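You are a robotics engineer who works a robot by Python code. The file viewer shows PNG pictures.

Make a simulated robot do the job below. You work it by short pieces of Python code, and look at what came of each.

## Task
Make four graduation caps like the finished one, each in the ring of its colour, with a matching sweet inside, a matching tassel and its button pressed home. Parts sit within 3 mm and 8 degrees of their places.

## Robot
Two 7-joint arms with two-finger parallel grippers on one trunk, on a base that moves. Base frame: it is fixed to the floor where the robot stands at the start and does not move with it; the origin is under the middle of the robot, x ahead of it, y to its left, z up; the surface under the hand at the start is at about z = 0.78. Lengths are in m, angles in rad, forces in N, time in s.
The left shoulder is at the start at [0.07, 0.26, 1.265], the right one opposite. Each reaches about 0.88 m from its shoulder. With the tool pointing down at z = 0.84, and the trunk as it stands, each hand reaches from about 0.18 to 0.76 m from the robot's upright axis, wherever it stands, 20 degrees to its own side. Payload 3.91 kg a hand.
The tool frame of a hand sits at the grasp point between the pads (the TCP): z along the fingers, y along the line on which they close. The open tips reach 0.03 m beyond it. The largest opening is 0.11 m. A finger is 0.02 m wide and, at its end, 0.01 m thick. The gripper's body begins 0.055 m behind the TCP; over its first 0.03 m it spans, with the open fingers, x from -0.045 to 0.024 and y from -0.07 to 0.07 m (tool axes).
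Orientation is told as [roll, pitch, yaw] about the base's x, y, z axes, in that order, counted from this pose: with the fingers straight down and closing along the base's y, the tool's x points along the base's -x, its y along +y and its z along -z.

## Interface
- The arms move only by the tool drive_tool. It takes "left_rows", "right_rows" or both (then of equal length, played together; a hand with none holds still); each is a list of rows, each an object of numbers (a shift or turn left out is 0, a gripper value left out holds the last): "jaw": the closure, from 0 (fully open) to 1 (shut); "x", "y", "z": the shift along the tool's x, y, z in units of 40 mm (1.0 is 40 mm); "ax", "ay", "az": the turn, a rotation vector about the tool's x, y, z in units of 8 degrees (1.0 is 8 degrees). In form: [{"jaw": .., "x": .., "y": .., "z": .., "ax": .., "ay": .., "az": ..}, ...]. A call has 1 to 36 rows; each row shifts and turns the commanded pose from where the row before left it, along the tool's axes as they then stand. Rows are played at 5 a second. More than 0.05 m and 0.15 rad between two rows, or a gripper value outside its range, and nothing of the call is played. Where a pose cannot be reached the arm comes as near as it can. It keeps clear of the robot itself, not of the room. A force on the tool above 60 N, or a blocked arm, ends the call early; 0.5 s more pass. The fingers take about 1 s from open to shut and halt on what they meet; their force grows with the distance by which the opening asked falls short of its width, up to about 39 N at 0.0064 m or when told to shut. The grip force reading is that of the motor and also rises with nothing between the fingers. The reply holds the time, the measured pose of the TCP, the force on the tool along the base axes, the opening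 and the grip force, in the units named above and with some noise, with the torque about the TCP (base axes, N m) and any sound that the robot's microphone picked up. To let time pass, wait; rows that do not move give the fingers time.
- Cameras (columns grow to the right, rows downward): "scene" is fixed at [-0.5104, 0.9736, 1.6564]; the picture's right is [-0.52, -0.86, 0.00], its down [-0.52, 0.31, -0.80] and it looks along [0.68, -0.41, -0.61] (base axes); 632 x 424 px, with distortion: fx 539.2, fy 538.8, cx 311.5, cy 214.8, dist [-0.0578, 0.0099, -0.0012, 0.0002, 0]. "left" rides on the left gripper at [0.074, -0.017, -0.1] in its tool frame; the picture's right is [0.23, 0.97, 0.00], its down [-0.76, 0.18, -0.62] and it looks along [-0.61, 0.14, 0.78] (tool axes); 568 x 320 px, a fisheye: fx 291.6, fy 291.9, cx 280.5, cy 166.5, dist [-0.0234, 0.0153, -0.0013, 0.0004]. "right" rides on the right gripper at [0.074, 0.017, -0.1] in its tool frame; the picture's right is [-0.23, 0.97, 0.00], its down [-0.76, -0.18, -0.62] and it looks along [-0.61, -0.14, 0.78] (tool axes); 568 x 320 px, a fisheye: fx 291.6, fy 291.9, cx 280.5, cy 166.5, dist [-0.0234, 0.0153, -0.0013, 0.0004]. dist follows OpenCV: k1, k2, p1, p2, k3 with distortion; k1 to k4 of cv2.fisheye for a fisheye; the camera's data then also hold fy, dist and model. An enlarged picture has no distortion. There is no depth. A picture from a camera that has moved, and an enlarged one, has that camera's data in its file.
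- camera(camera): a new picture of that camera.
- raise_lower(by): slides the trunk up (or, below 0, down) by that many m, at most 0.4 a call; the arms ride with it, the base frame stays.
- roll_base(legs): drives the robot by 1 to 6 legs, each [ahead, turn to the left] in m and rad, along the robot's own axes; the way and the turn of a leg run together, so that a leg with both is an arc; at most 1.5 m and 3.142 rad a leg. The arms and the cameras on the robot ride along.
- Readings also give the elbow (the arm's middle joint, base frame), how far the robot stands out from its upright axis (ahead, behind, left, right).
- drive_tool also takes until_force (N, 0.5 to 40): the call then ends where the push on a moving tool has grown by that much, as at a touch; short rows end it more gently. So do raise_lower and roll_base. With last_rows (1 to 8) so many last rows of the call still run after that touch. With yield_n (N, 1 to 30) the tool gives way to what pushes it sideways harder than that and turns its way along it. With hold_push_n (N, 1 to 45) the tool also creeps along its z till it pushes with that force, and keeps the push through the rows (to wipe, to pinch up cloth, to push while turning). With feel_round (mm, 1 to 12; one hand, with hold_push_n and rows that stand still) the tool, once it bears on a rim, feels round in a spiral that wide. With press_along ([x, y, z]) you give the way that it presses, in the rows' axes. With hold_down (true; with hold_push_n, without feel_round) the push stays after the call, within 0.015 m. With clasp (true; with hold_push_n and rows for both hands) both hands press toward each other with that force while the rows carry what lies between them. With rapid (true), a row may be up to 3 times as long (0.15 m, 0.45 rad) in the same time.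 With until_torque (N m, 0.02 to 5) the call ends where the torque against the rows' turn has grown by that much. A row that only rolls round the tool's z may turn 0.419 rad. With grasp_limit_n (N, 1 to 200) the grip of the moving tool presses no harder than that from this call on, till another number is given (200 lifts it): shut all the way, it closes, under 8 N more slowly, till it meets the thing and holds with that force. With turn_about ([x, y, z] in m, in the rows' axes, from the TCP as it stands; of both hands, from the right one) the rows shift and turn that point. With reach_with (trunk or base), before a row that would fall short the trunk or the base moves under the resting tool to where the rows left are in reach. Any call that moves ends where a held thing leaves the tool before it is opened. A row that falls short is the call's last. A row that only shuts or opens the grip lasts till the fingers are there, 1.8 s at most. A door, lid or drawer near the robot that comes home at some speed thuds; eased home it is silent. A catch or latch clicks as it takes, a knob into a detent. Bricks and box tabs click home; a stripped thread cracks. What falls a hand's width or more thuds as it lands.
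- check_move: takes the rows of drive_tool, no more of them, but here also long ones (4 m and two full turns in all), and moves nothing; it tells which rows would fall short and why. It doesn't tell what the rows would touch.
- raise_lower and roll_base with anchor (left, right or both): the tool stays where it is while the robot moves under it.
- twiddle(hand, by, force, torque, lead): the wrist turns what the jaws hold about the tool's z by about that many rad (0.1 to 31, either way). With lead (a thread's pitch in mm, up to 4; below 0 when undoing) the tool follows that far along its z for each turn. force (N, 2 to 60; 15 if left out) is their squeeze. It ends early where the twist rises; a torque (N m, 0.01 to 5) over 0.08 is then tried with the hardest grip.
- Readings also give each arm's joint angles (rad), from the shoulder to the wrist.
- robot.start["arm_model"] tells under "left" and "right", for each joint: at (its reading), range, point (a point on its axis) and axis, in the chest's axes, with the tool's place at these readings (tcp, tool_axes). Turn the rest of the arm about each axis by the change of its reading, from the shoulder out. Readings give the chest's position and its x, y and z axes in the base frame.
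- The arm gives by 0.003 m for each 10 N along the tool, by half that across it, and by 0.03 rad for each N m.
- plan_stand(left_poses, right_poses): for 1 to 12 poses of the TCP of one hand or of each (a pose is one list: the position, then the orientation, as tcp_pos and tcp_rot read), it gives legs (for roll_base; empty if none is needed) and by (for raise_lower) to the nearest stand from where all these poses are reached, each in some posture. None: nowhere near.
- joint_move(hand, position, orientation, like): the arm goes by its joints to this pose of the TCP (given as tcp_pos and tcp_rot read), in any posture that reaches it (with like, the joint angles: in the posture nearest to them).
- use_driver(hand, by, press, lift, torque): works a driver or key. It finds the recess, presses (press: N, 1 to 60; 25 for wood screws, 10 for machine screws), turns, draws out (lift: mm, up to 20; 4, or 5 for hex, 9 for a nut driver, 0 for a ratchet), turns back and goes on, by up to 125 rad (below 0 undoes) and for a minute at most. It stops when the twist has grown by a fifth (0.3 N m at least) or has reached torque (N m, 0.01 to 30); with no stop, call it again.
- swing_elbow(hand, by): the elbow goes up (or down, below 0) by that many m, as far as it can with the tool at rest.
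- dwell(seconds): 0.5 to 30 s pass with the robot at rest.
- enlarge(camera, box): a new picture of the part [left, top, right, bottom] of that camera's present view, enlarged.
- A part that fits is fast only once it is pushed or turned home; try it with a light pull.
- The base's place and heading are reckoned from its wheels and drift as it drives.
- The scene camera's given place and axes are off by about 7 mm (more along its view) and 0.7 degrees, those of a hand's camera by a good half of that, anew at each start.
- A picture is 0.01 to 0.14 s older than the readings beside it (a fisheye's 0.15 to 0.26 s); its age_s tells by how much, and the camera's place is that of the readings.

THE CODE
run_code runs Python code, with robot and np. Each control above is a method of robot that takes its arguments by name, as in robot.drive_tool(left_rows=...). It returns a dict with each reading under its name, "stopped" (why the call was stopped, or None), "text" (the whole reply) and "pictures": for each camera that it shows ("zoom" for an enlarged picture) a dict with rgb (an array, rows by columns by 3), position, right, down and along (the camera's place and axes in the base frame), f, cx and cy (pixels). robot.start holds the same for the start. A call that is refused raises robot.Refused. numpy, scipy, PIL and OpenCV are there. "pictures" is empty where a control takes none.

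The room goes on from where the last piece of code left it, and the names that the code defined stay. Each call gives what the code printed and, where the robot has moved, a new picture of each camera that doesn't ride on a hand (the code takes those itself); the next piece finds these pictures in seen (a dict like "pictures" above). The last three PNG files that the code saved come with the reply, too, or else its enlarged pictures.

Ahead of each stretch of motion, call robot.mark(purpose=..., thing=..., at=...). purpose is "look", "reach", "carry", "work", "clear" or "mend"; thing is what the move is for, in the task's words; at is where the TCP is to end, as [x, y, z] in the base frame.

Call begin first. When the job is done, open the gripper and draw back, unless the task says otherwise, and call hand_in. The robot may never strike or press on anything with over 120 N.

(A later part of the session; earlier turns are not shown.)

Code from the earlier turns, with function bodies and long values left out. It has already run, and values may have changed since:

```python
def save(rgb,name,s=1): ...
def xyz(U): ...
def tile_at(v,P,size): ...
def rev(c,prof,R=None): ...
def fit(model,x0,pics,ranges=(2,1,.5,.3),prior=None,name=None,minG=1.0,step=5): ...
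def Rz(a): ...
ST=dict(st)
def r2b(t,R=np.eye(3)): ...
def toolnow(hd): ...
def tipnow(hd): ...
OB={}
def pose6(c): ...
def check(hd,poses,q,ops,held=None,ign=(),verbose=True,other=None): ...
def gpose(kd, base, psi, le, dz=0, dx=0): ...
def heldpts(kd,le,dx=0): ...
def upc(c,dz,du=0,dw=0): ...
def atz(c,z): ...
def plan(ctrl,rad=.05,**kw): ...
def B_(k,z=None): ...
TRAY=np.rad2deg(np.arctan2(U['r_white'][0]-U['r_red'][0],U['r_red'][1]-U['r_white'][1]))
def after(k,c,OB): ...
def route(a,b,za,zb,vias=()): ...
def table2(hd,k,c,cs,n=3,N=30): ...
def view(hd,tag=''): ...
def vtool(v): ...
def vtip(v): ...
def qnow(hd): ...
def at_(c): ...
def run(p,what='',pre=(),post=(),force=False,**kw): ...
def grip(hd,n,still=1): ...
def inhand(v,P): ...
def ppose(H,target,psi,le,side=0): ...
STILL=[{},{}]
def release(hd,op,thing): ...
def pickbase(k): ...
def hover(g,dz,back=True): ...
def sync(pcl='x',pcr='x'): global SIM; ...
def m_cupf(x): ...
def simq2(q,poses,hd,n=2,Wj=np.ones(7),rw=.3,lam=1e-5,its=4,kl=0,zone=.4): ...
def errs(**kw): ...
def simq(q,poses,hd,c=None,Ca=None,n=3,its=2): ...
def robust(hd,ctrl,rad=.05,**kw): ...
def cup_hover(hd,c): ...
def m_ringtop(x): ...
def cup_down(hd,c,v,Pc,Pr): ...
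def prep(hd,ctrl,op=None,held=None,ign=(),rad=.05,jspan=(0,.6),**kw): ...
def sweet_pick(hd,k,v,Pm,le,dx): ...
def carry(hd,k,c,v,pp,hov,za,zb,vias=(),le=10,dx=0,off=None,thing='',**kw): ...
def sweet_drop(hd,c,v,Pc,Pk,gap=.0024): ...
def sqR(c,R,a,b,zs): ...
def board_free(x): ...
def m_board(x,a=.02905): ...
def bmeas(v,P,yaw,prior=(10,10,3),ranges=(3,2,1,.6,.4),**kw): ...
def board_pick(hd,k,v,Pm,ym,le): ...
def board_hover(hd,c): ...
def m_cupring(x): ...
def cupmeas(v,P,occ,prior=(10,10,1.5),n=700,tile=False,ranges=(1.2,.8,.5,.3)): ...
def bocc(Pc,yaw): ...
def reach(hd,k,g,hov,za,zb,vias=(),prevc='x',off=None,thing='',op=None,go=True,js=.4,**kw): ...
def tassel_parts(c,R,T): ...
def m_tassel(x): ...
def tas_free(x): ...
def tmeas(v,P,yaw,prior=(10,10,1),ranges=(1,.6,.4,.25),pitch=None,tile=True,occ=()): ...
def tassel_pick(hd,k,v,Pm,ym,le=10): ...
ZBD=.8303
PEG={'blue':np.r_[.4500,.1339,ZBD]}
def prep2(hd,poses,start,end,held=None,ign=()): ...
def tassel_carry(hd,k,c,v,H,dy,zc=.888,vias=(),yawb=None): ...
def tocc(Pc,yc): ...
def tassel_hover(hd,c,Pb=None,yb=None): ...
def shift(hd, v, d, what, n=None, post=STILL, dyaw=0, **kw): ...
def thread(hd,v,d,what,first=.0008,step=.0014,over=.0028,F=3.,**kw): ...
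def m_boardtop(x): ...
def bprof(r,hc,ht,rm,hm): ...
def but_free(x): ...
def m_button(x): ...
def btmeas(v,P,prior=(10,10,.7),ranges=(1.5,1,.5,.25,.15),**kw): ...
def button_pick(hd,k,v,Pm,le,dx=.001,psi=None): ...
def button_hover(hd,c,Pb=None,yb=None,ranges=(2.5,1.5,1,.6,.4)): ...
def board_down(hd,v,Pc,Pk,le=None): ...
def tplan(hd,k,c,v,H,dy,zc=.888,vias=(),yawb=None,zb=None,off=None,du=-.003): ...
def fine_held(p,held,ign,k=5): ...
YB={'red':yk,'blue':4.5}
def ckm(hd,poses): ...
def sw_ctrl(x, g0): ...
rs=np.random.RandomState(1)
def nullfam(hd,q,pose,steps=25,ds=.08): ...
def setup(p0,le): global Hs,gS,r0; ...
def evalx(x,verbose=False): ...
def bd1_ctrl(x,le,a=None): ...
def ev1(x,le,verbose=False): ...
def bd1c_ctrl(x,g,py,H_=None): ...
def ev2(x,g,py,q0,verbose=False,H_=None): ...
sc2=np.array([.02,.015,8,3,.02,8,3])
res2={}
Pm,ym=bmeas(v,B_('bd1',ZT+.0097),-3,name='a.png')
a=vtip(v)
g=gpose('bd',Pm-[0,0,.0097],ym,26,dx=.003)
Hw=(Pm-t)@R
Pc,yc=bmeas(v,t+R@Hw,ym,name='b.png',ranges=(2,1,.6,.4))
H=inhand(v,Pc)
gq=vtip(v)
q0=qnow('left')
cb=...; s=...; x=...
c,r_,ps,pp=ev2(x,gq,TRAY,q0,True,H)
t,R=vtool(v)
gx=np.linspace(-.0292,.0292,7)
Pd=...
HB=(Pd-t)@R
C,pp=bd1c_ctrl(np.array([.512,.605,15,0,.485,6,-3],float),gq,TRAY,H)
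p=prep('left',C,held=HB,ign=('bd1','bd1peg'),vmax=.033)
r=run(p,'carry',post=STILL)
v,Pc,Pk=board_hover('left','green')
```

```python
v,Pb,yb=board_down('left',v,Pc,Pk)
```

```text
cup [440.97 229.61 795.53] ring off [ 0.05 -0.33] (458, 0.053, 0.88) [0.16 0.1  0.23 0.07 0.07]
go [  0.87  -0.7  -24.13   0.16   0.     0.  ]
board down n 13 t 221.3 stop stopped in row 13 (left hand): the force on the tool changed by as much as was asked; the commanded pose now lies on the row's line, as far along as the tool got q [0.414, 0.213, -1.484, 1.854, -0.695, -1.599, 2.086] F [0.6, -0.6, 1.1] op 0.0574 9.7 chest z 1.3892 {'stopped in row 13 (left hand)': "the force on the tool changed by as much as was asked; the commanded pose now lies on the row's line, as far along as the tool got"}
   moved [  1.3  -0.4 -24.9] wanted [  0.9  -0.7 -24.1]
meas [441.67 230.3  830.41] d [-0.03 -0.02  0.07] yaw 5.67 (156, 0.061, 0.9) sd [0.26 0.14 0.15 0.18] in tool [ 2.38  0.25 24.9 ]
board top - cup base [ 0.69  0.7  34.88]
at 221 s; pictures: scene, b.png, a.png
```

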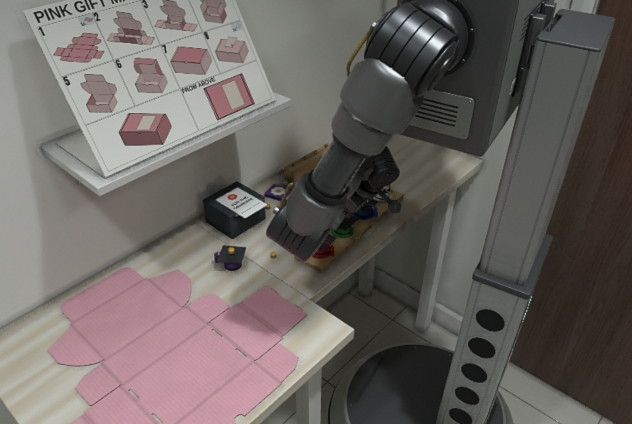

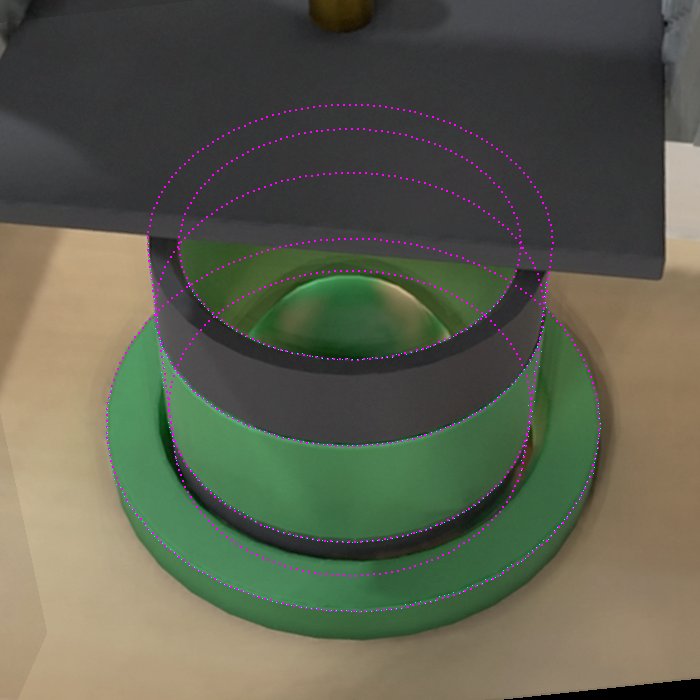

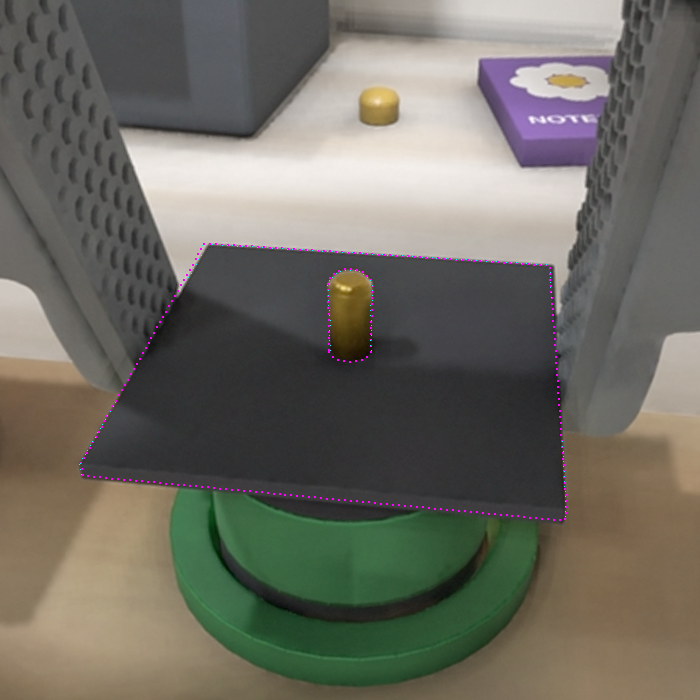

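```python
r=release('left',.072,'board'); after('bd1','green',OB)
v=view('left'); PEG['green'],YB['green']=bmeas(v,Pb,yb,ranges=(1.5,1,.6,.4),name='b.png')
sync('green','x'); out=table2('left','bt1','red',[(p0,le,p1) for p0 in (-20,5,25) for le in (5,12,20) for p1 in (p0,5)],n=8,N=10)
```

```text
open n 1 t 222.1 stop None q [0.414, 0.213, -1.485, 1.852, -0.695, -1.597, 2.086] F [0.2, 0.3, -0.6] op 0.0724 0.1 chest z 1.3892 {'left_mean force': [0.15, 0.26, 0.63], 'right_mean force': [-0.32, 0.28, 0.08]}
meas [441.26 229.81 830.55] d [-0.41 -0.5   0.14] yaw 4.92 (213, 0.022, 0.97) sd [0.15 0.07 0.08 0.11] in tool [ 2.64 -0.18 24.4 ]
l bt1 red 0.85 [25 20 25] [0. 0. 0. 0.] e0.000 m0.34 arm0.101 h0.055 o0.013 hl0.990 ot0.18 [ 0.2  0.4 -0.9  1.7 -0.5 -1.4  1.7] | [0. 0. 0. 0.] e0.000 m0.27 arm0.102 h0.062 o0.039 hl0.042 ot0.26 [ 0.1  0.3 -1.   2.  -0.7 -1.7  1.9]
l bt1 red 0.87 [25 12 25] [0. 0. 0. 0.] e0.000 m0.34 arm0.077 h0.043 o0.013 hl0.990 ot0.18 [ 0.   0.2 -0.5  1.7 -0.6 -1.5  1.3] | [0. 0. 0. 0.] e0.000 m0.25 arm0.076 h0.050 o0.041 hl0.042 ot0.26 [-0.1  0.2 -0.6  2.  -0.7 -1.7  1.5]
l bt1 red 0.89 [ 5 12  5] [0. 0. 0. 0.] e0.000 m0.36 arm0.080 h0.061 o0.016 hl0.990 ot0.18 [ 0.   0.2 -0.4  1.7 -0.7 -1.4  1. ] | [0. 0. 0. 0.] e0.000 m0.30 arm0.072 h0.067 o0.037 hl0.042 ot0.27 [-0.2  0.1 -0.4  2.  -0.9 -1.7  1.2]
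l bt1 red 0.89 [ 5 12  5] [0. 0. 0. 0.] e0.000 m0.36 arm0.080 h0.061 o0.016 hl0.990 ot0.18 [ 0.   0.2 -0.4  1.7 -0.7 -1.4  1. ] | [0. 0. 0. 0.] e0.000 m0.30 arm0.072 h0.067 o0.037 hl0.042 ot0.27 [-0.2  0.1 -0.4  2.  -0.9 -1.7  1.2]
l bt1 red 0.91 [ 5 20  5] [0. 0. 0. 0.] e0.000 m0.36 arm0.101 h0.075 o0.016 hl0.990 ot0.18 [ 0.2  0.5 -0.9  1.8 -0.6 -1.2  1.4] | [0. 0. 0. 0.] e0.000 m0.40 arm0.102 h0.080 o0.035 hl0.042 ot0.26 [ 0.   0.3 -0.8  2.  -1.  -1.6  1.8]
l bt1 red 0.91 [ 5 20  5] [0. 0. 0. 0.] e0.000 m0.36 arm0.101 h0.075 o0.016 hl0.990 ot0.18 [ 0.2  0.5 -0.9  1.8 -0.6 -1.2  1.4] | [0. 0. 0. 0.] e0.000 m0.40 arm0.102 h0.080 o0.035 hl0.042 ot0.26 [ 0.   0.3 -0.8  2.  -1.  -1.6  1.8]
l bt1 red 1.01 [25 20  5] [0. 0. 0. 0.] e0.000 m0.34 arm0.101 h0.055 o0.013 hl0.990 ot0.18 [ 0.2  0.4 -0.9  1.7 -0.5 -1.4  1.7] | [0. 0. 0. 0.] e0.000 m0.40 arm0.102 h0.062 o0.039 hl0.042 ot0.26 [ 0.1  0.4 -0.9  2.  -0.8 -1.6  1.7]
l bt1 red 1.02 [25 12  5] [0. 0. 0. 0.] e0.000 m0.34 arm0.077 h0.043 o0.013 hl0.990 ot0.18 [ 0.   0.2 -0.5  1.7 -0.6 -1.5  1.3] | [0. 0. 0. 0.] e0.000 m0.30 arm0.076 h0.050 o0.041 hl0.042 ot0.27 [-0.2  0.1 -0.5  2.  -0.8 -1.7  1.2]
at 222 s; pictures: scene, b.png
```

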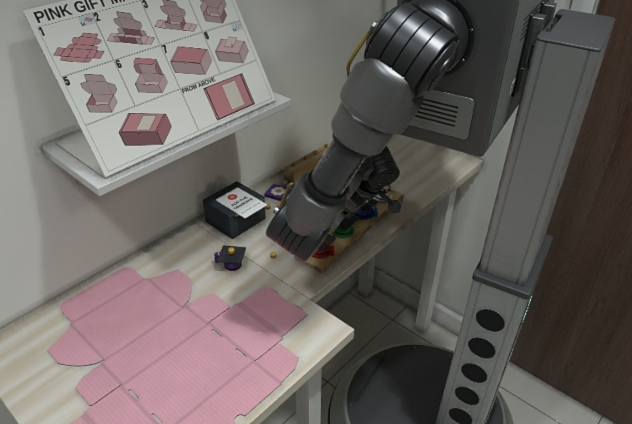

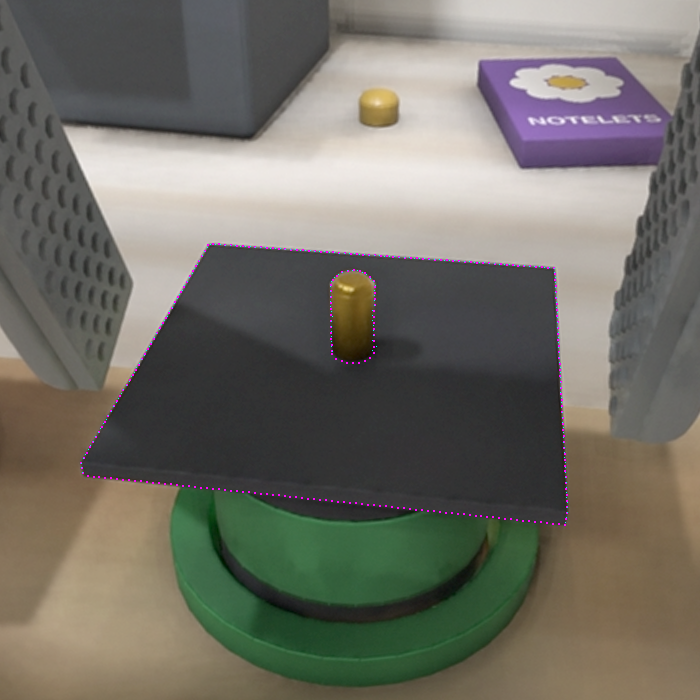

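```python
g=gpose('bt',pickbase('bt1'),5,9,dx=.002); hov=hover(g,.025)
vias=[(.485,.33,.868)]
p=reach('left','bt1',g,hov,.868,.845,vias=vias,prevc='x',go=False,js=.45)
pp=gpose('bt',B_('r_red',ZBD+.005),5,9,dx=.002)
r2=check('left',plan([hov,g]+route(g,upc(pp,.014),.84,.862)[1:]+[pp],.03,vmax=.03),p['Q'][-1],.015,None,('bt1','Pred','Tred'))
```

```text
n 10 e 0.0000 marg 0.33 (j6@2) dq 0.28 arm 0.059 shelf hand (0.059, 'shelf', 7) obj (0.007, 'Bgreen', 0) held  other 0.18 q [-0.04  0.03 -0.19  1.76 -0.58 -1.56  0.68]
  robust [('shelf', 0.059, array([-0. ,  0. , -0.2,  1.8, -0.6, -1.6,  0.7])), ('shelf', 0.059, array([-0. ,  0. , -0.2,  1.8, -0.6, -1.6,  0.7])), ('shelf', 0.059, array([-0. ,  0. , -0.2,  1.8, -0.5, -1.6,  0.6]))]
  n 4 e 0.0000 marg 0.44 (j2@0) dq 0.03 arm 0.078 shelf hand (0.054, 'card', 3) obj (0.037, 'tray', 3) held  other 0.37 q [-0.01  0.09 -0.28  1.68 -0.54 -1.47  0.73]
  n 9 e 0.0000 marg 0.25 (j6@6) dq 0.09 arm 0.059 shelf hand (0.059, 'shelf', 2) obj (0.007, 'Bred', 8) held  other 0.27 q [-0.18  0.06 -0.44  2.   -0.64 -1.69  0.98]
at 222 s; pictures: scene
```

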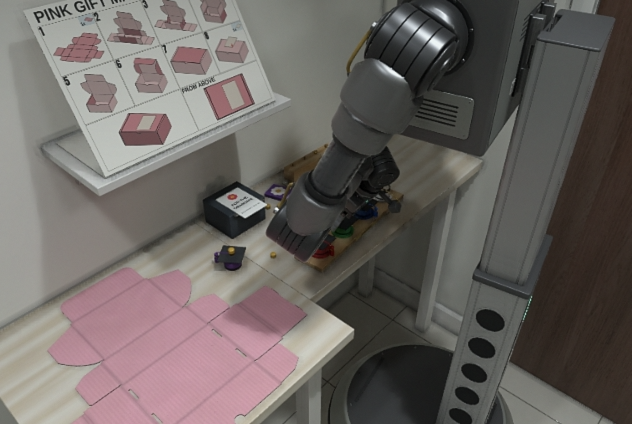

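```python
r=reach('left','bt1',g,hov,.868,.845,vias=vias,prevc='x',js=.4,thing='button for the red cap',vmax=.03)
v=view('left'); Pm=btmeas(v,pickbase('bt1'),prior=(10,10,1.5),ranges=(3,2,1,.5,.25,.15),name='a.png')
```

```text
n 11 e 0.0000 marg 0.33 (j6@2) dq 0.25 arm 0.060 shelf hand (0.06, 'shelf', 8) obj (0.007, 'Bgreen', 0) held  other 0.18 q [-0.04  0.03 -0.19  1.76 -0.58 -1.56  0.68]
  robust [('shelf', 0.06, array([-0. ,  0. , -0.2,  1.8, -0.6, -1.6,  0.7])), ('shelf', 0.06, array([-0. ,  0. , -0.2,  1.8, -0.6, -1.6,  0.7])), ('shelf', 0.06, array([-0. ,  0. , -0.2,  1.8, -0.5, -1.6,  0.6]))]
  n 4 e 0.0000 marg 0.44 (j2@0) dq 0.03 arm 0.078 shelf hand (0.054, 'card', 3) obj (0.037, 'tray', 3) held  other 0.37 q [-0.02  0.09 -0.28  1.68 -0.54 -1.47  0.73]
reach n 13 t 225.2 stop None q [-0.047, 0.026, -0.197, 1.77, -0.531, -1.567, 0.634] F [-0.2, 0.8, 0.0] op 0.0395 0.0 chest z 1.3892 {'left_mean force': [0.16, -0.23, -0.17], 'right_mean force': [0.12, 0.47, -0.03]}
   end err mm [-0.8  0.4 -1. ] deg [ 0.25 -0.36 -0.06] dq vs sim [-0.01 -0.   -0.    0.01  0.05 -0.01 -0.05]
meas [514.71 404.48 778.42] d [-0.72  0.08  0.62] yaw None (370, 0.027, 1.0) sd [0.2  0.13 0.36] in tool [ 3.1  -0.8  56.88]
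at 225 s; pictures: scene, a.png
```

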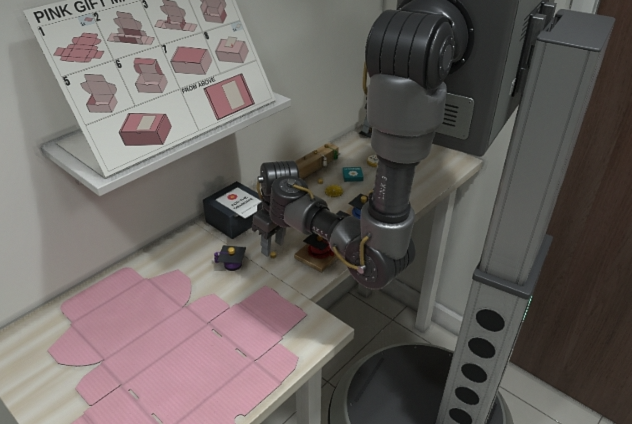

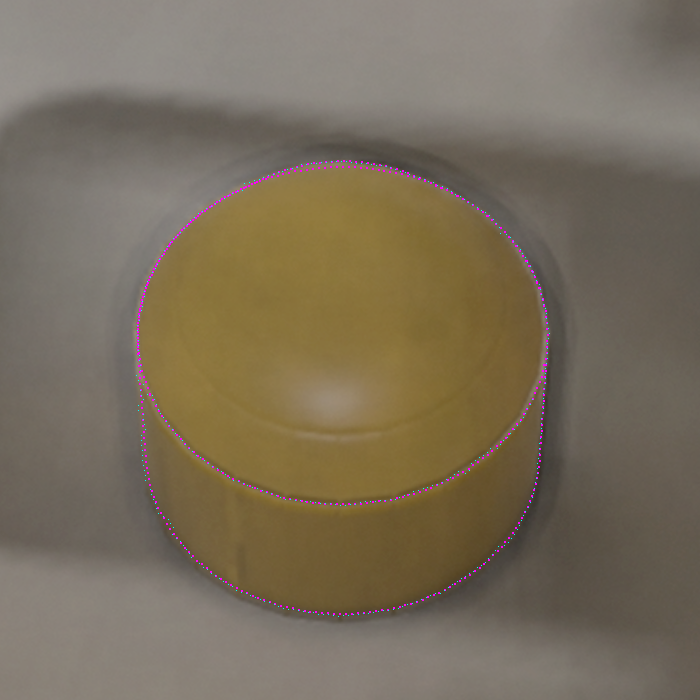

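```python
v,H=button_pick('left','bt1',v,Pm,9,dx=.002); print(H*1e3, ST['left_elbow'])
```

```text
n 5 e 0.0000 marg 0.44 (j2@0) dq 0.03 arm 0.077 shelf hand (0.055, 'card', 4) obj (0.037, 'model', 2) held  other 0.37 q [-0.02  0.09 -0.28  1.68 -0.49 -1.47  0.69]
down n 6 t 226.9 stop None q [-0.023, 0.087, -0.284, 1.691, -0.489, -1.475, 0.689] F [0.9, -0.4, -0.2] op 0.0334 0.0 chest z 1.3892 {}
   end err mm [ 1.4 -0.6  0. ] deg [-0.01  0.24 -0.04] dq vs sim [-0.   -0.   -0.    0.01  0.   -0.   -0.  ]
grip n 2 t 227.9 stop None q [-0.021, 0.087, -0.284, 1.689, -0.489, -1.473, 0.689] F [0.4, 0.0, -0.6] op 0.0133 39.4 chest z 1.3892 {'left_mean force': [0.09, 0.25, -0.04], 'right_mean force': [-0.18, 0.13, 0.01]}
wanted [ 2.7575  0.     32.9695]
meas [514.17 405.09 776.71] d [-1.    0.1  -0.31] yaw None (191, 0.04, 1.0) sd [0.25 0.18 0.39] in tool [ 3.78  0.19 33.11]
low corner above table 2.0819448790847517
[ 3.7807  0.1929 33.1132] [0.0626, 0.4952, 1.0126]
at 228 s; pictures: scene, b.png
```

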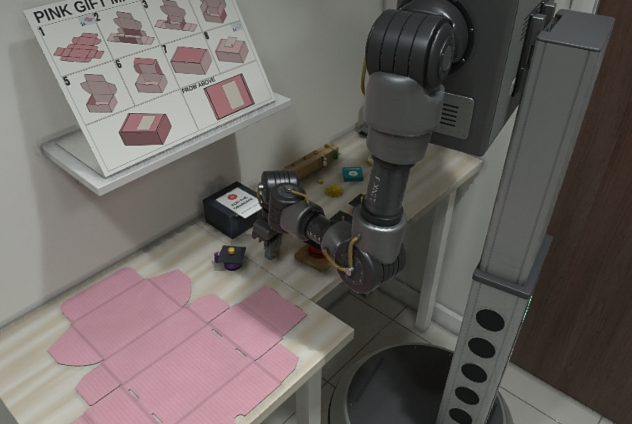

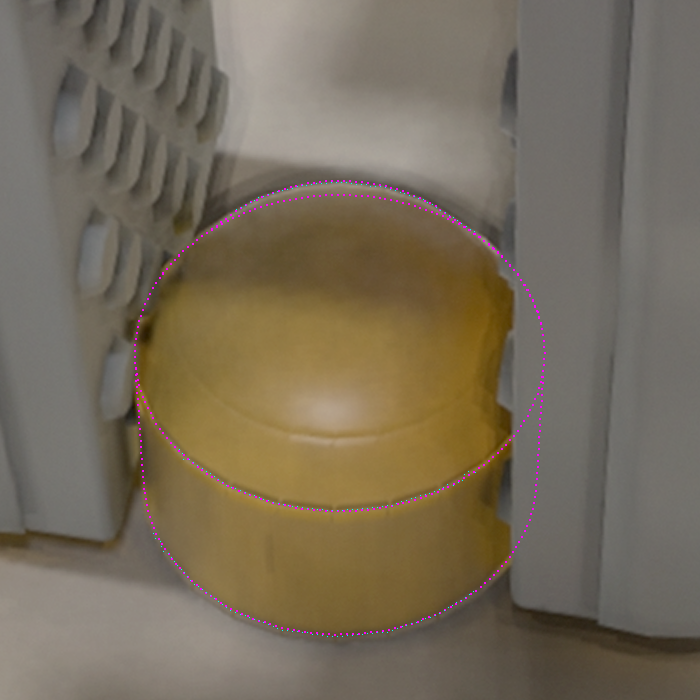

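```python
pp=ppose(H,PEG['red']+[0,0,.0053],5,vtip(v)[4]); hv=upc(pp,.013)
ctrl=route(vtip(v),hv,.845,hv[2]+.008)
p=prep('left',ctrl,held=heldpts('bt',9,.002),ign=('bt1',),rad=.03,vmax=.03); rb=robust('left',ctrl,.03,vmax=.03); assert rb>.015
robot.mark(purpose='carry',thing='button onto the peg of the red cap',at=at_(pp)); r=run(p,'carry',post=STILL)
v,Pc,Pk,yk=button_hover('left','red',PEG['red'],YB['red'])
```

```text
n 9 e 0.0000 marg 0.26 (j6@7) dq 0.09 arm 0.058 shelf hand (0.057, 'card', 0) obj (0.01, 'Pred', 8) held (0.007, 'Pred', 8) other 0.26 q [-0.18  0.05 -0.45  2.04 -0.58 -1.73  0.91]
  robust [('shelf', 0.058, array([-0.2,  0. , -0.4,  2. , -0.6, -1.7,  0.9])), ('shelf', 0.058, array([-0.2,  0. , -0.4,  2. , -0.6, -1.7,  0.9])), ('shelf', 0.058, array([-0.2,  0.1, -0.5,  2. , -0.5, -1.7,  0.9]))]
carry n 11 t 230.3 stop None q [-0.19, 0.028, -0.421, 2.053, -0.628, -1.744, 0.925] F [-0.5, 0.8, 1.1] op 0.0133 39.0 chest z 1.3894 {'left_mean force': [0.42, -0.24, 0.36], 'right_mean force': [0.28, 0.0, -0.12]}
   end err mm [-0.8 -0.9  1.6] deg [-0.14  0.18 -0.11] dq vs sim [-0.01 -0.02  0.03  0.01 -0.05 -0.01  0.01]
meas [432.74 323.18 850.74] d [-0.23  0.12  0.  ] yaw None (170, 0.054, 0.91) sd [0.18 0.13 0.26] in tool [ 3.99  0.33 33.07]
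meas [431.99 324.33 831.41] d [-1.67  0.65  0.69] yaw 5.56 (148, 0.019, 0.99) sd [0.16 0.07 0.13 0.1 ] in tool [ 7.77  1.6  52.04]
button - peg base [ 0.75 -1.15 19.33]
at 230 s; pictures: scene, a.png
```

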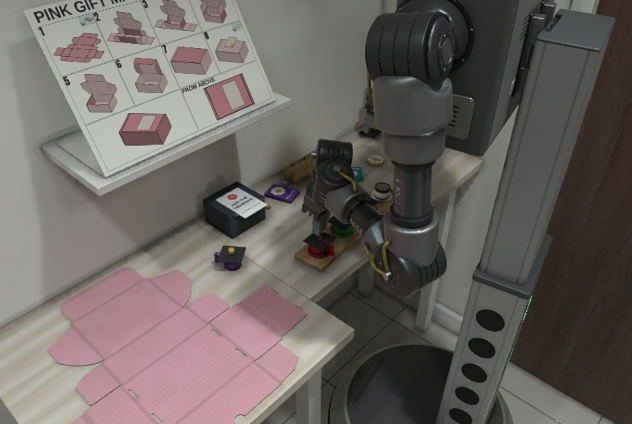

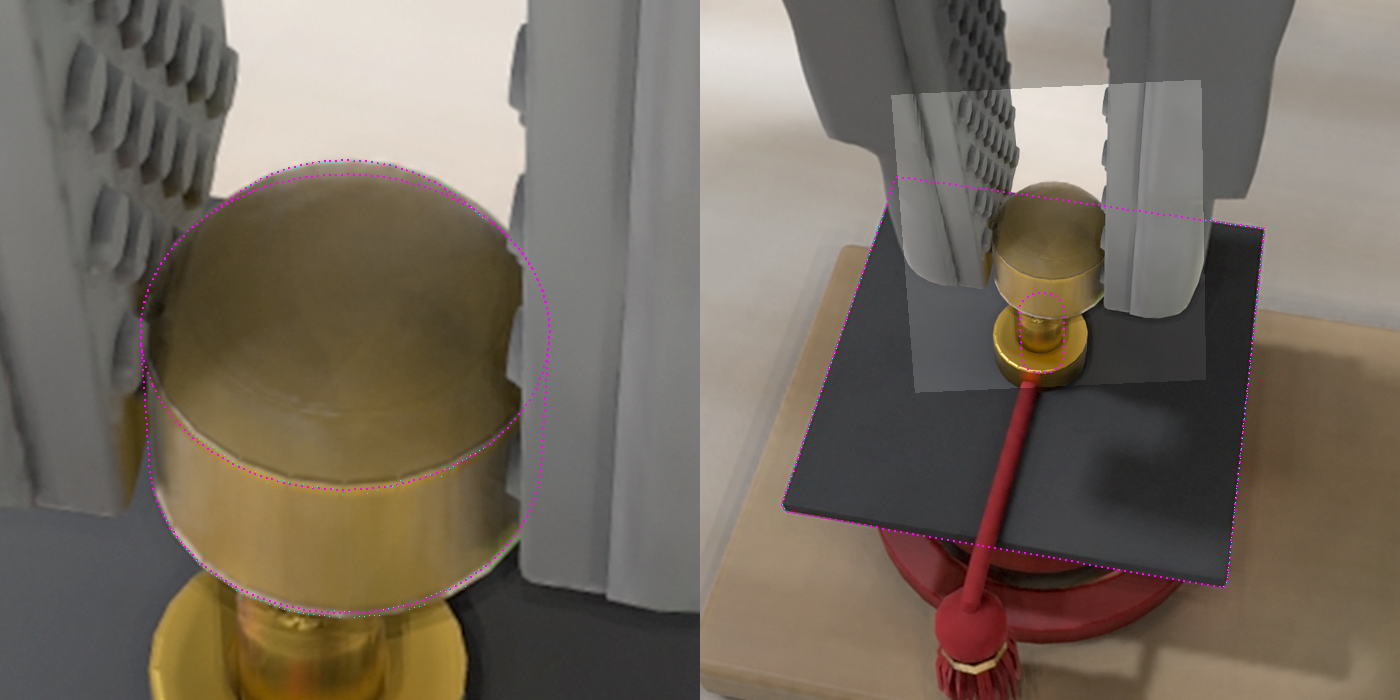

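```python
t,R=vtool(v); Pc=t+R@H
r=shift('left',v,Pk+[0,0,.014]-Pc,'align')
v,Pc,Pk,yk=button_hover('left','red',Pk,yk); t,R=vtool(v); print('by grip',(t+R@H-Pk)*1e3)
```

```text
align n 4 t 231.1 stop None q [-0.187, 0.042, -0.429, 2.039, -0.632, -1.724, 0.941] F [0.2, -1.1, 0.5] op 0.0133 39.2 chest z 1.3894 {'left_mean force': [0.09, 0.05, 0.13], 'right_mean force': [0.21, 0.29, 0.12]}
meas [434.66 323.39 844.68] d [-0.    0.04 -0.03] yaw None (189, 0.051, 0.99) sd [0.18 0.13 0.26] in tool [ 3.78  0.23 33.14]
meas [434.05 324.45 830.06] d [ 2.06  0.12 -1.35] yaw 5.47 (132, 0.019, 1.0) sd [0.27 0.11 0.13 0.1 ] in tool [ 6.66  1.39 47.48]
button - peg base [ 0.61 -1.06 14.62]
by grip [ 0.6109 -1.0978 14.6484]
at 231 s; pictures: scene, a.png
```

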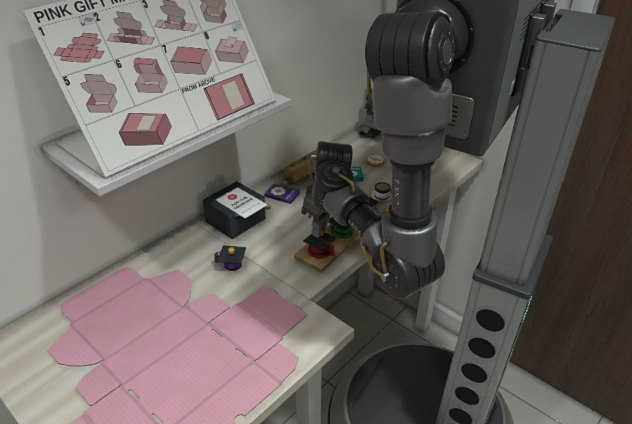

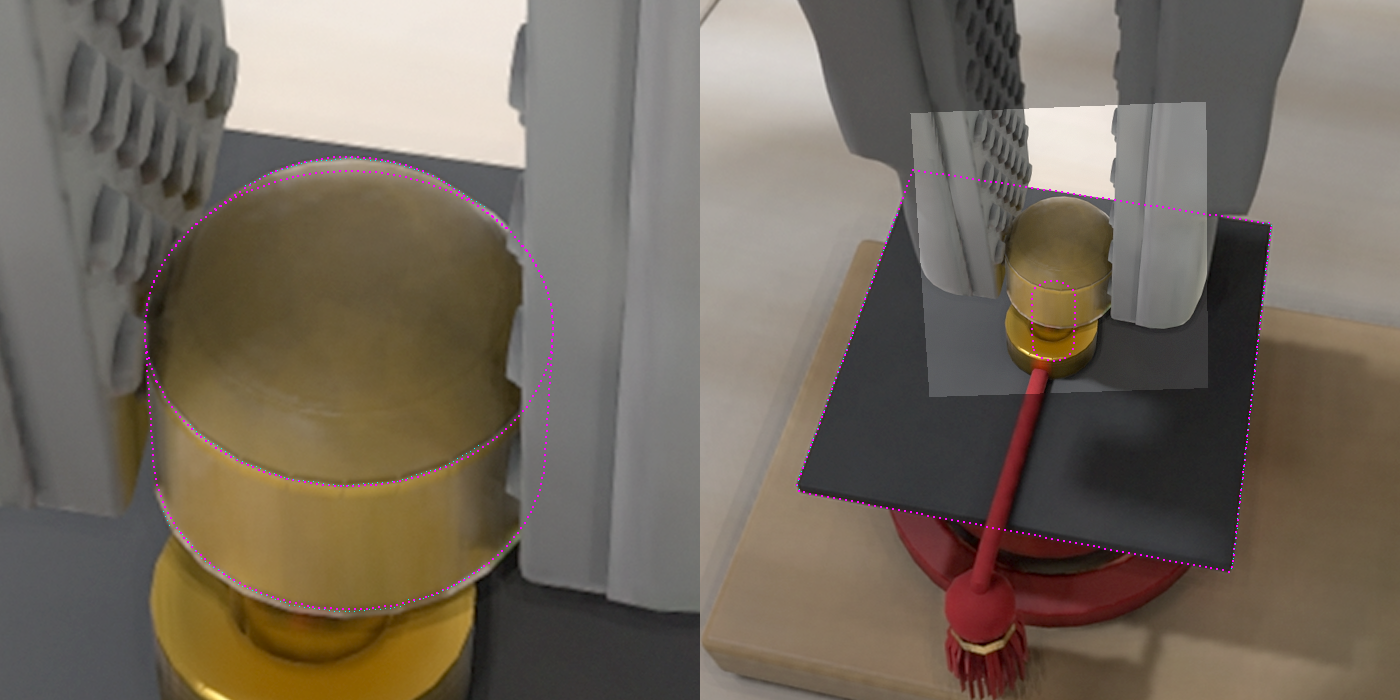

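```python
r=shift('left',v,Pk+[.0003,0,.0132]-Pc,'align',n=1)
v,Pc,Pk,yk=button_hover('left','red',Pk,yk)
```

```text
align n 3 t 231.8 stop None q [-0.187, 0.045, -0.426, 2.037, -0.632, -1.717, 0.939] F [-0.5, 0.3, -0.1] op 0.0133 38.9 chest z 1.3894 {'left_mean force': [-0.42, -0.48, -0.02], 'right_mean force': [0.05, 0.36, 0.03]}
meas [432.97 326.4  843.84] d [-0.01  0.02 -0.02] yaw None (190, 0.05, 0.99) sd [0.17 0.13 0.26] in tool [ 3.79  0.22 33.13]
meas [432.4  326.3  831.02] d [-1.66  1.85  0.96] yaw 5.64 (135, 0.016, 0.99) sd [0.24 0.1  0.12 0.1 ] in tool [ 6.44  0.19 45.69]
button - peg base [ 0.57  0.1  12.82]
at 232 s; pictures: scene, a.png
```

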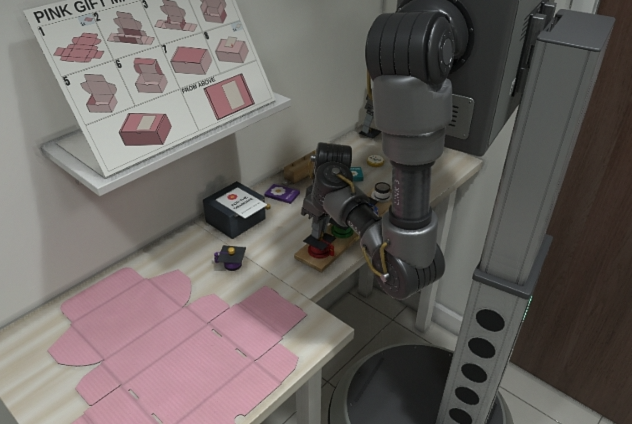

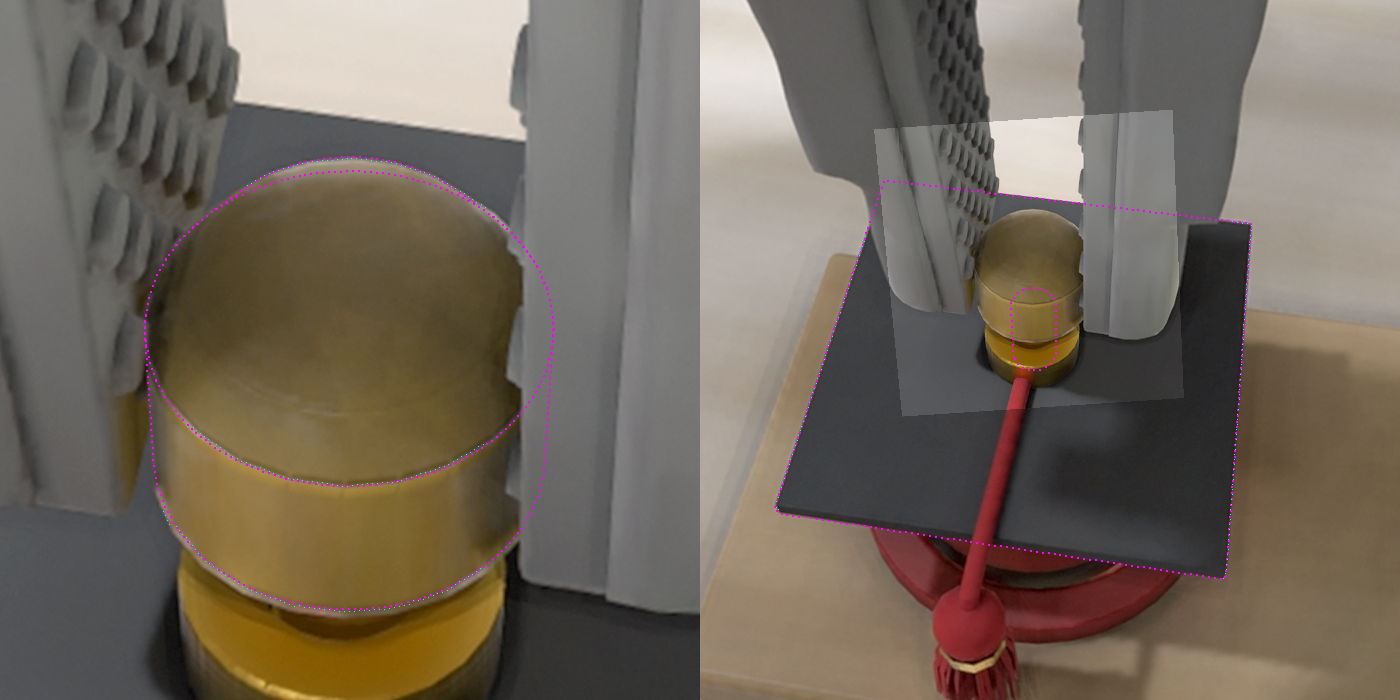

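```python
def button_press(hd,c,v,Pc,Pk,yk,bias=.0004):
    d=Pk+[bias,0,.0051]-Pc
    robot.mark(purpose='work',thing='button of the '+c+' cap, pressed home',at=r2b(toolnow(hd)[0]+d)[0].round(4).tolist())
    r=thread(hd,v,d,'press',first=.0005,step=.0012,over=.0042,F=9.)
    return (r,)+button_hover(hd,c,Pk,yk)
r,v,Pc,Pk,yk=button_press('left','red',v,Pc,Pk,yk)
```

```text
press n 13 t 234.7 stop stopped in row 12 (left hand): the force on the tool changed by as much as was asked; the commanded pose now lies on the row's line, as far along as the tool got q [-0.176, 0.066, -0.449, 2.014, -0.634, -1.695, 0.972] F [0.1, -0.9, 1.6] op 0.0133 38.4 chest z 1.3893 {'heard': 'snap', 'stopped in row 12 (left hand)': "the force on the tool changed by as much as was asked; the commanded pose now lies on the row's line, as far along as the tool got"}
   moved [ 0.6 -0.6 -7.7] wanted [-0.2 -0.1 -7.7]
meas [433.43 324.99 836.45] d [ 0.   -0.02 -0.02] yaw None (190, 0.049, 1.0) sd [0.17 0.13 0.26] in tool [ 3.78  0.18 33.13]
meas [432.84 324.82 831.23] d [ 0.44 -1.48  0.21] yaw 5.72 (143, 0.018, 0.97) sd [0.14 0.07 0.11 0.1 ] in tool [ 5.22  0.07 38.19]
button - peg base [0.59 0.17 5.22]
at 235 s; pictures: scene, a.png
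```

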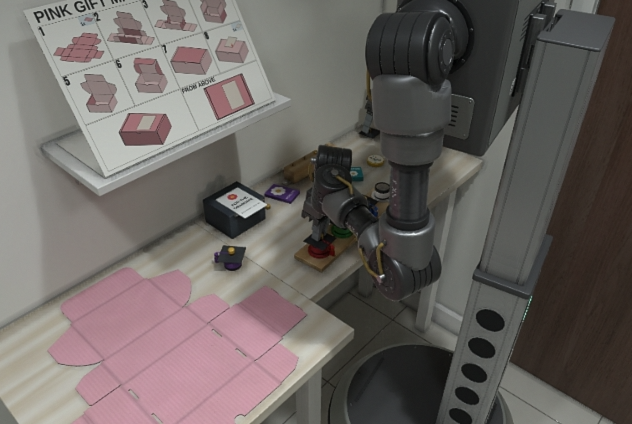

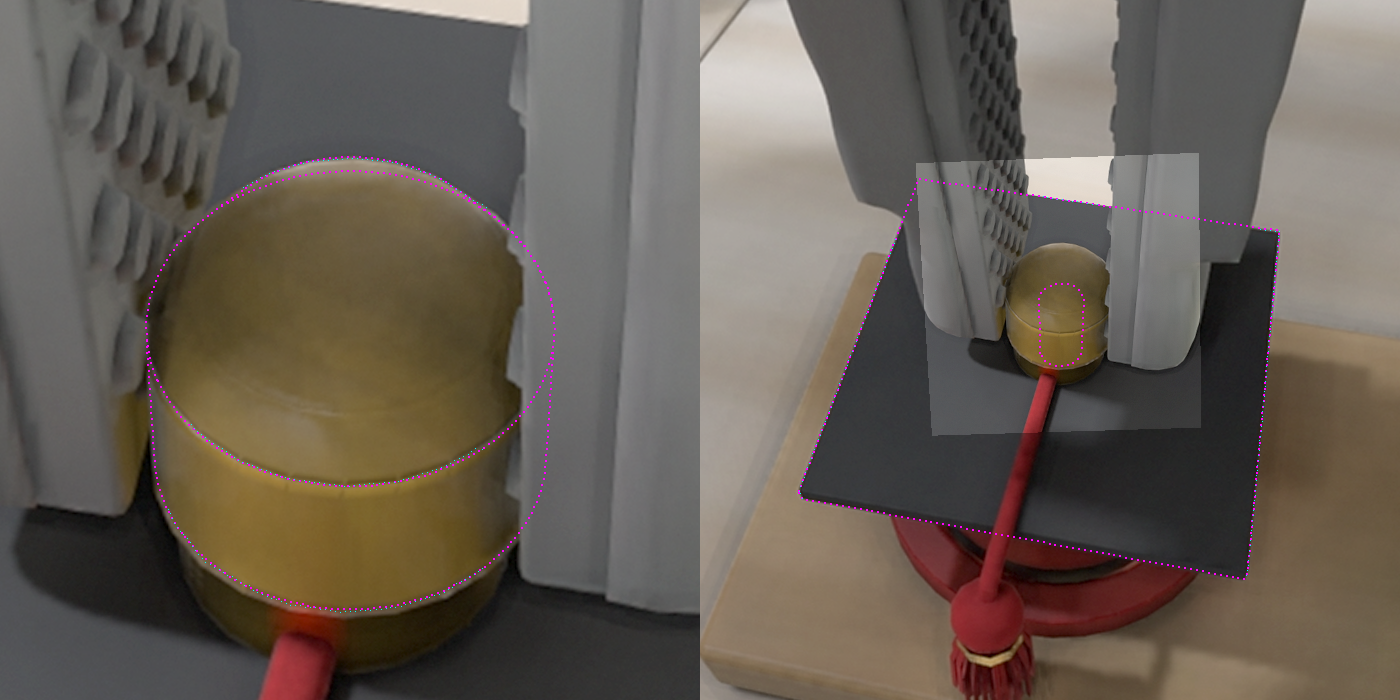

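```python
r=release('left',.04,'button'); after('bt1','red',OB)
v=view('left'); tile_at(v,xyz(Pk),.1); Pc2,yc2=tmeas(v,Pk+[.0004,0,0],yk-2.3,pitch=2,prior=(.3,.3,.3),ranges=(1,.6,.4,.25),occ=[xyz(rev(Pc,[(.0082,-.002),(.0082,.012)]))]); save(fit.ims[0],'a.png',.8); print(yc2-yk)
a=tipnow('left'); park=np.r_[.34,.52,.89,0,15,0]
ctrl=[a,atz(a,.875),park]
p=prep('left',ctrl,rad=.04,vmax=.035); rb=robust('left',ctrl,.04,vmax=.035)
robot.mark(purpose='clear',thing='left hand away from the caps',at=at_(park)); r=run(p,'park')
```

```text
open n 1 t 235.5 stop None q [-0.178, 0.068, -0.449, 2.016, -0.634, -1.693, 0.972] F [-0.3, 0.6, -0.3] op 0.0404 0.1 chest z 1.3894 {'left_mean force': [0.11, 0.0, 0.54], 'right_mean force': [-0.02, -0.19, 0.03]}
tassel [433.19 324.53 831.15] yaw 3.61 [-0.7] (82, 0.025, 1.0) [0.24 0.17 0.29 0.39 1.43] in tool [ 3.85 -2.66 37.53] yaw in hand -1.40
-2.116555491930839
  n 10 e 0.0000 marg 0.09 (j2@8) dq 0.41 arm 0.007 self hand (0.119, 'shelf', 1) obj (0.012, 'Pred', 0) held  other 0.27 q [-0.43 -0.31  0.35  2.38  0.43 -1.66 -1.07]
NOT OK every row is in reach
  robust [('shelf', 0.119, array([-0.4, -0.4,  0.4,  2.4,  0.4, -1.7, -1.1])), ('shelf', 0.119, array([-0.4, -0.3,  0.4,  2.4,  0.4, -1.7, -1.1])), ('shelf', 0.119, array([-0.4, -0.3,  0.3,  2.4,  0.5, -1.7, -1.1]))]
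Traceback (most recent call last):
  File "code164", line 6, in <module>
    robot.mark(purpose='clear',thing='left hand away from the caps',at=at_(park)); r=run(p,'park')
                                                                                     ~~~^^^^^^^^^^
  File "code65", line 17, in run
    assert p['ok'] or force
           ^^^^^^^^^^^^^^^^
AssertionError
at 236 s; pictures: scene, a.png
```

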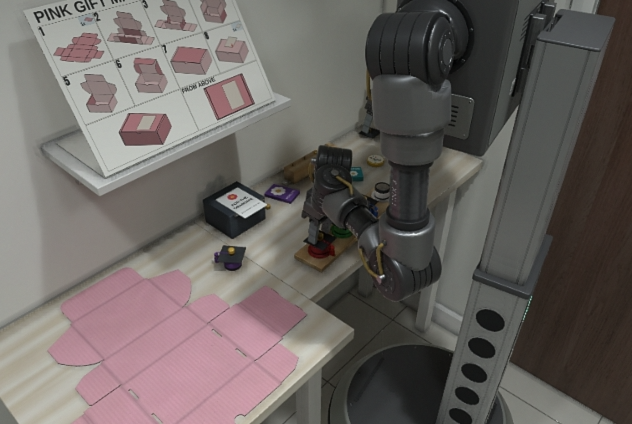

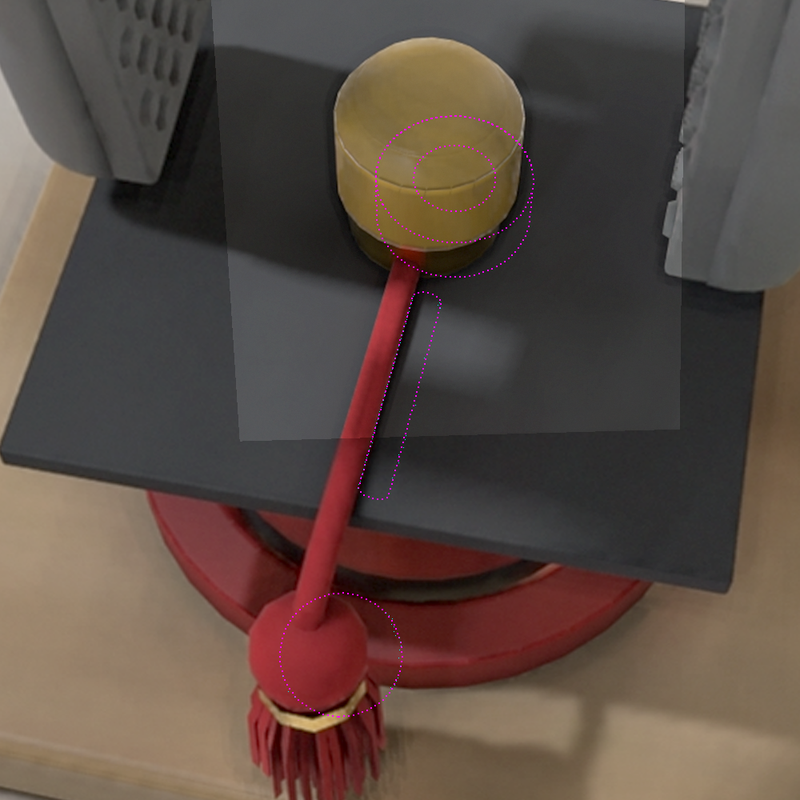

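```python
v=view('left'); t,R=vtool(v); Pk0=t+R@np.array([.00522,.00007,.03819])
v,Pc,Pk,yk=button_hover('left','red',Pk0,yk)
Pc2,yc2=tmeas(v,Pk+[.0004,0,0],yk-2.3,pitch=2,prior=(.5,.5,.3),ranges=(1,.6,.4,.25),occ=[xyz(rev(Pc,[(.0082,-.002),(.0082,.012)]))]); save(fit.ims[0],'b.png',.8); print(yc2-yk)
a=tipnow('left')
for park in ([.42,.53,.885,0,15,0],[.42,.53,.885,15,20,0],[.40,.53,.88,-15,20,0],[.44,.50,.89,5,25,0]):
    ctrl=[a,atz(a,.872),np.array(park)]; p=prep('left',ctrl,rad=.04,vmax=.035)
```

```text
meas [433.25 326.97 835.59] d [ 0.95 -0.36  0.07] yaw None (370, 0.037, 0.99) sd [0.15 0.1  0.22] in tool [ 2.86 -0.25 33.19]
meas [432.56 326.6  830.51] d [ 0.85 -0.55  0.24] yaw 5.82 (128, 0.008, 1.0) sd [0.14 0.1  0.14 0.2 ] in tool [ 4.4  -0.55 38.08]
button - peg base [0.69 0.37 5.08]
tassel [432.96 326.97 830.53] yaw 3.51 [-0.02] (143, 0.016, 0.97) [0.25 0.12 0.29 0.31 1.37] in tool [ 3.97 -0.21 38.14] yaw in hand -1.49
-2.3050901117668374
  n 9 e 0.0000 marg 0.07 (j2@8) dq 0.31 arm 0.008 self hand (0.118, 'shelf', 1) obj (0.012, 'Pred', 0) held  other 0.27 q [-0.21 -0.33  0.48  2.23 -0.08 -1.69 -0.67]
NOT OK every row is in reach
  n 9 e 0.0000 marg 0.11 (j2@8) dq 0.26 arm 0.017 self hand (0.119, 'shelf', 1) obj (0.012, 'Pred', 0) held  other 0.27 q [-0.32 -0.29  0.39  2.26 -0.14 -1.53 -0.27]
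  n 10 e 0.0000 marg 0.01 (j2@8) dq 0.56 arm -0.006 self hand (0.119, 'shelf', 1) obj (0.012, 'Pred', 0) held  other 0.27 q [-0.19 -0.39  0.52  2.24  0.5  -1.72 -1.56]
NOT OK every row is in reach
  n 9 e 0.0000 marg 0.00 (j2@8) dq 0.45 arm -0.019 self hand (0.119, 'shelf', 1) obj (0.012, 'Pred', 0) held  other 0.27 q [-0.3  -0.4   0.31  2.26  0.28 -1.46 -0.86]
NOT OK every row is in reach
at 236 s; pictures: scene, a.png, b.png
```

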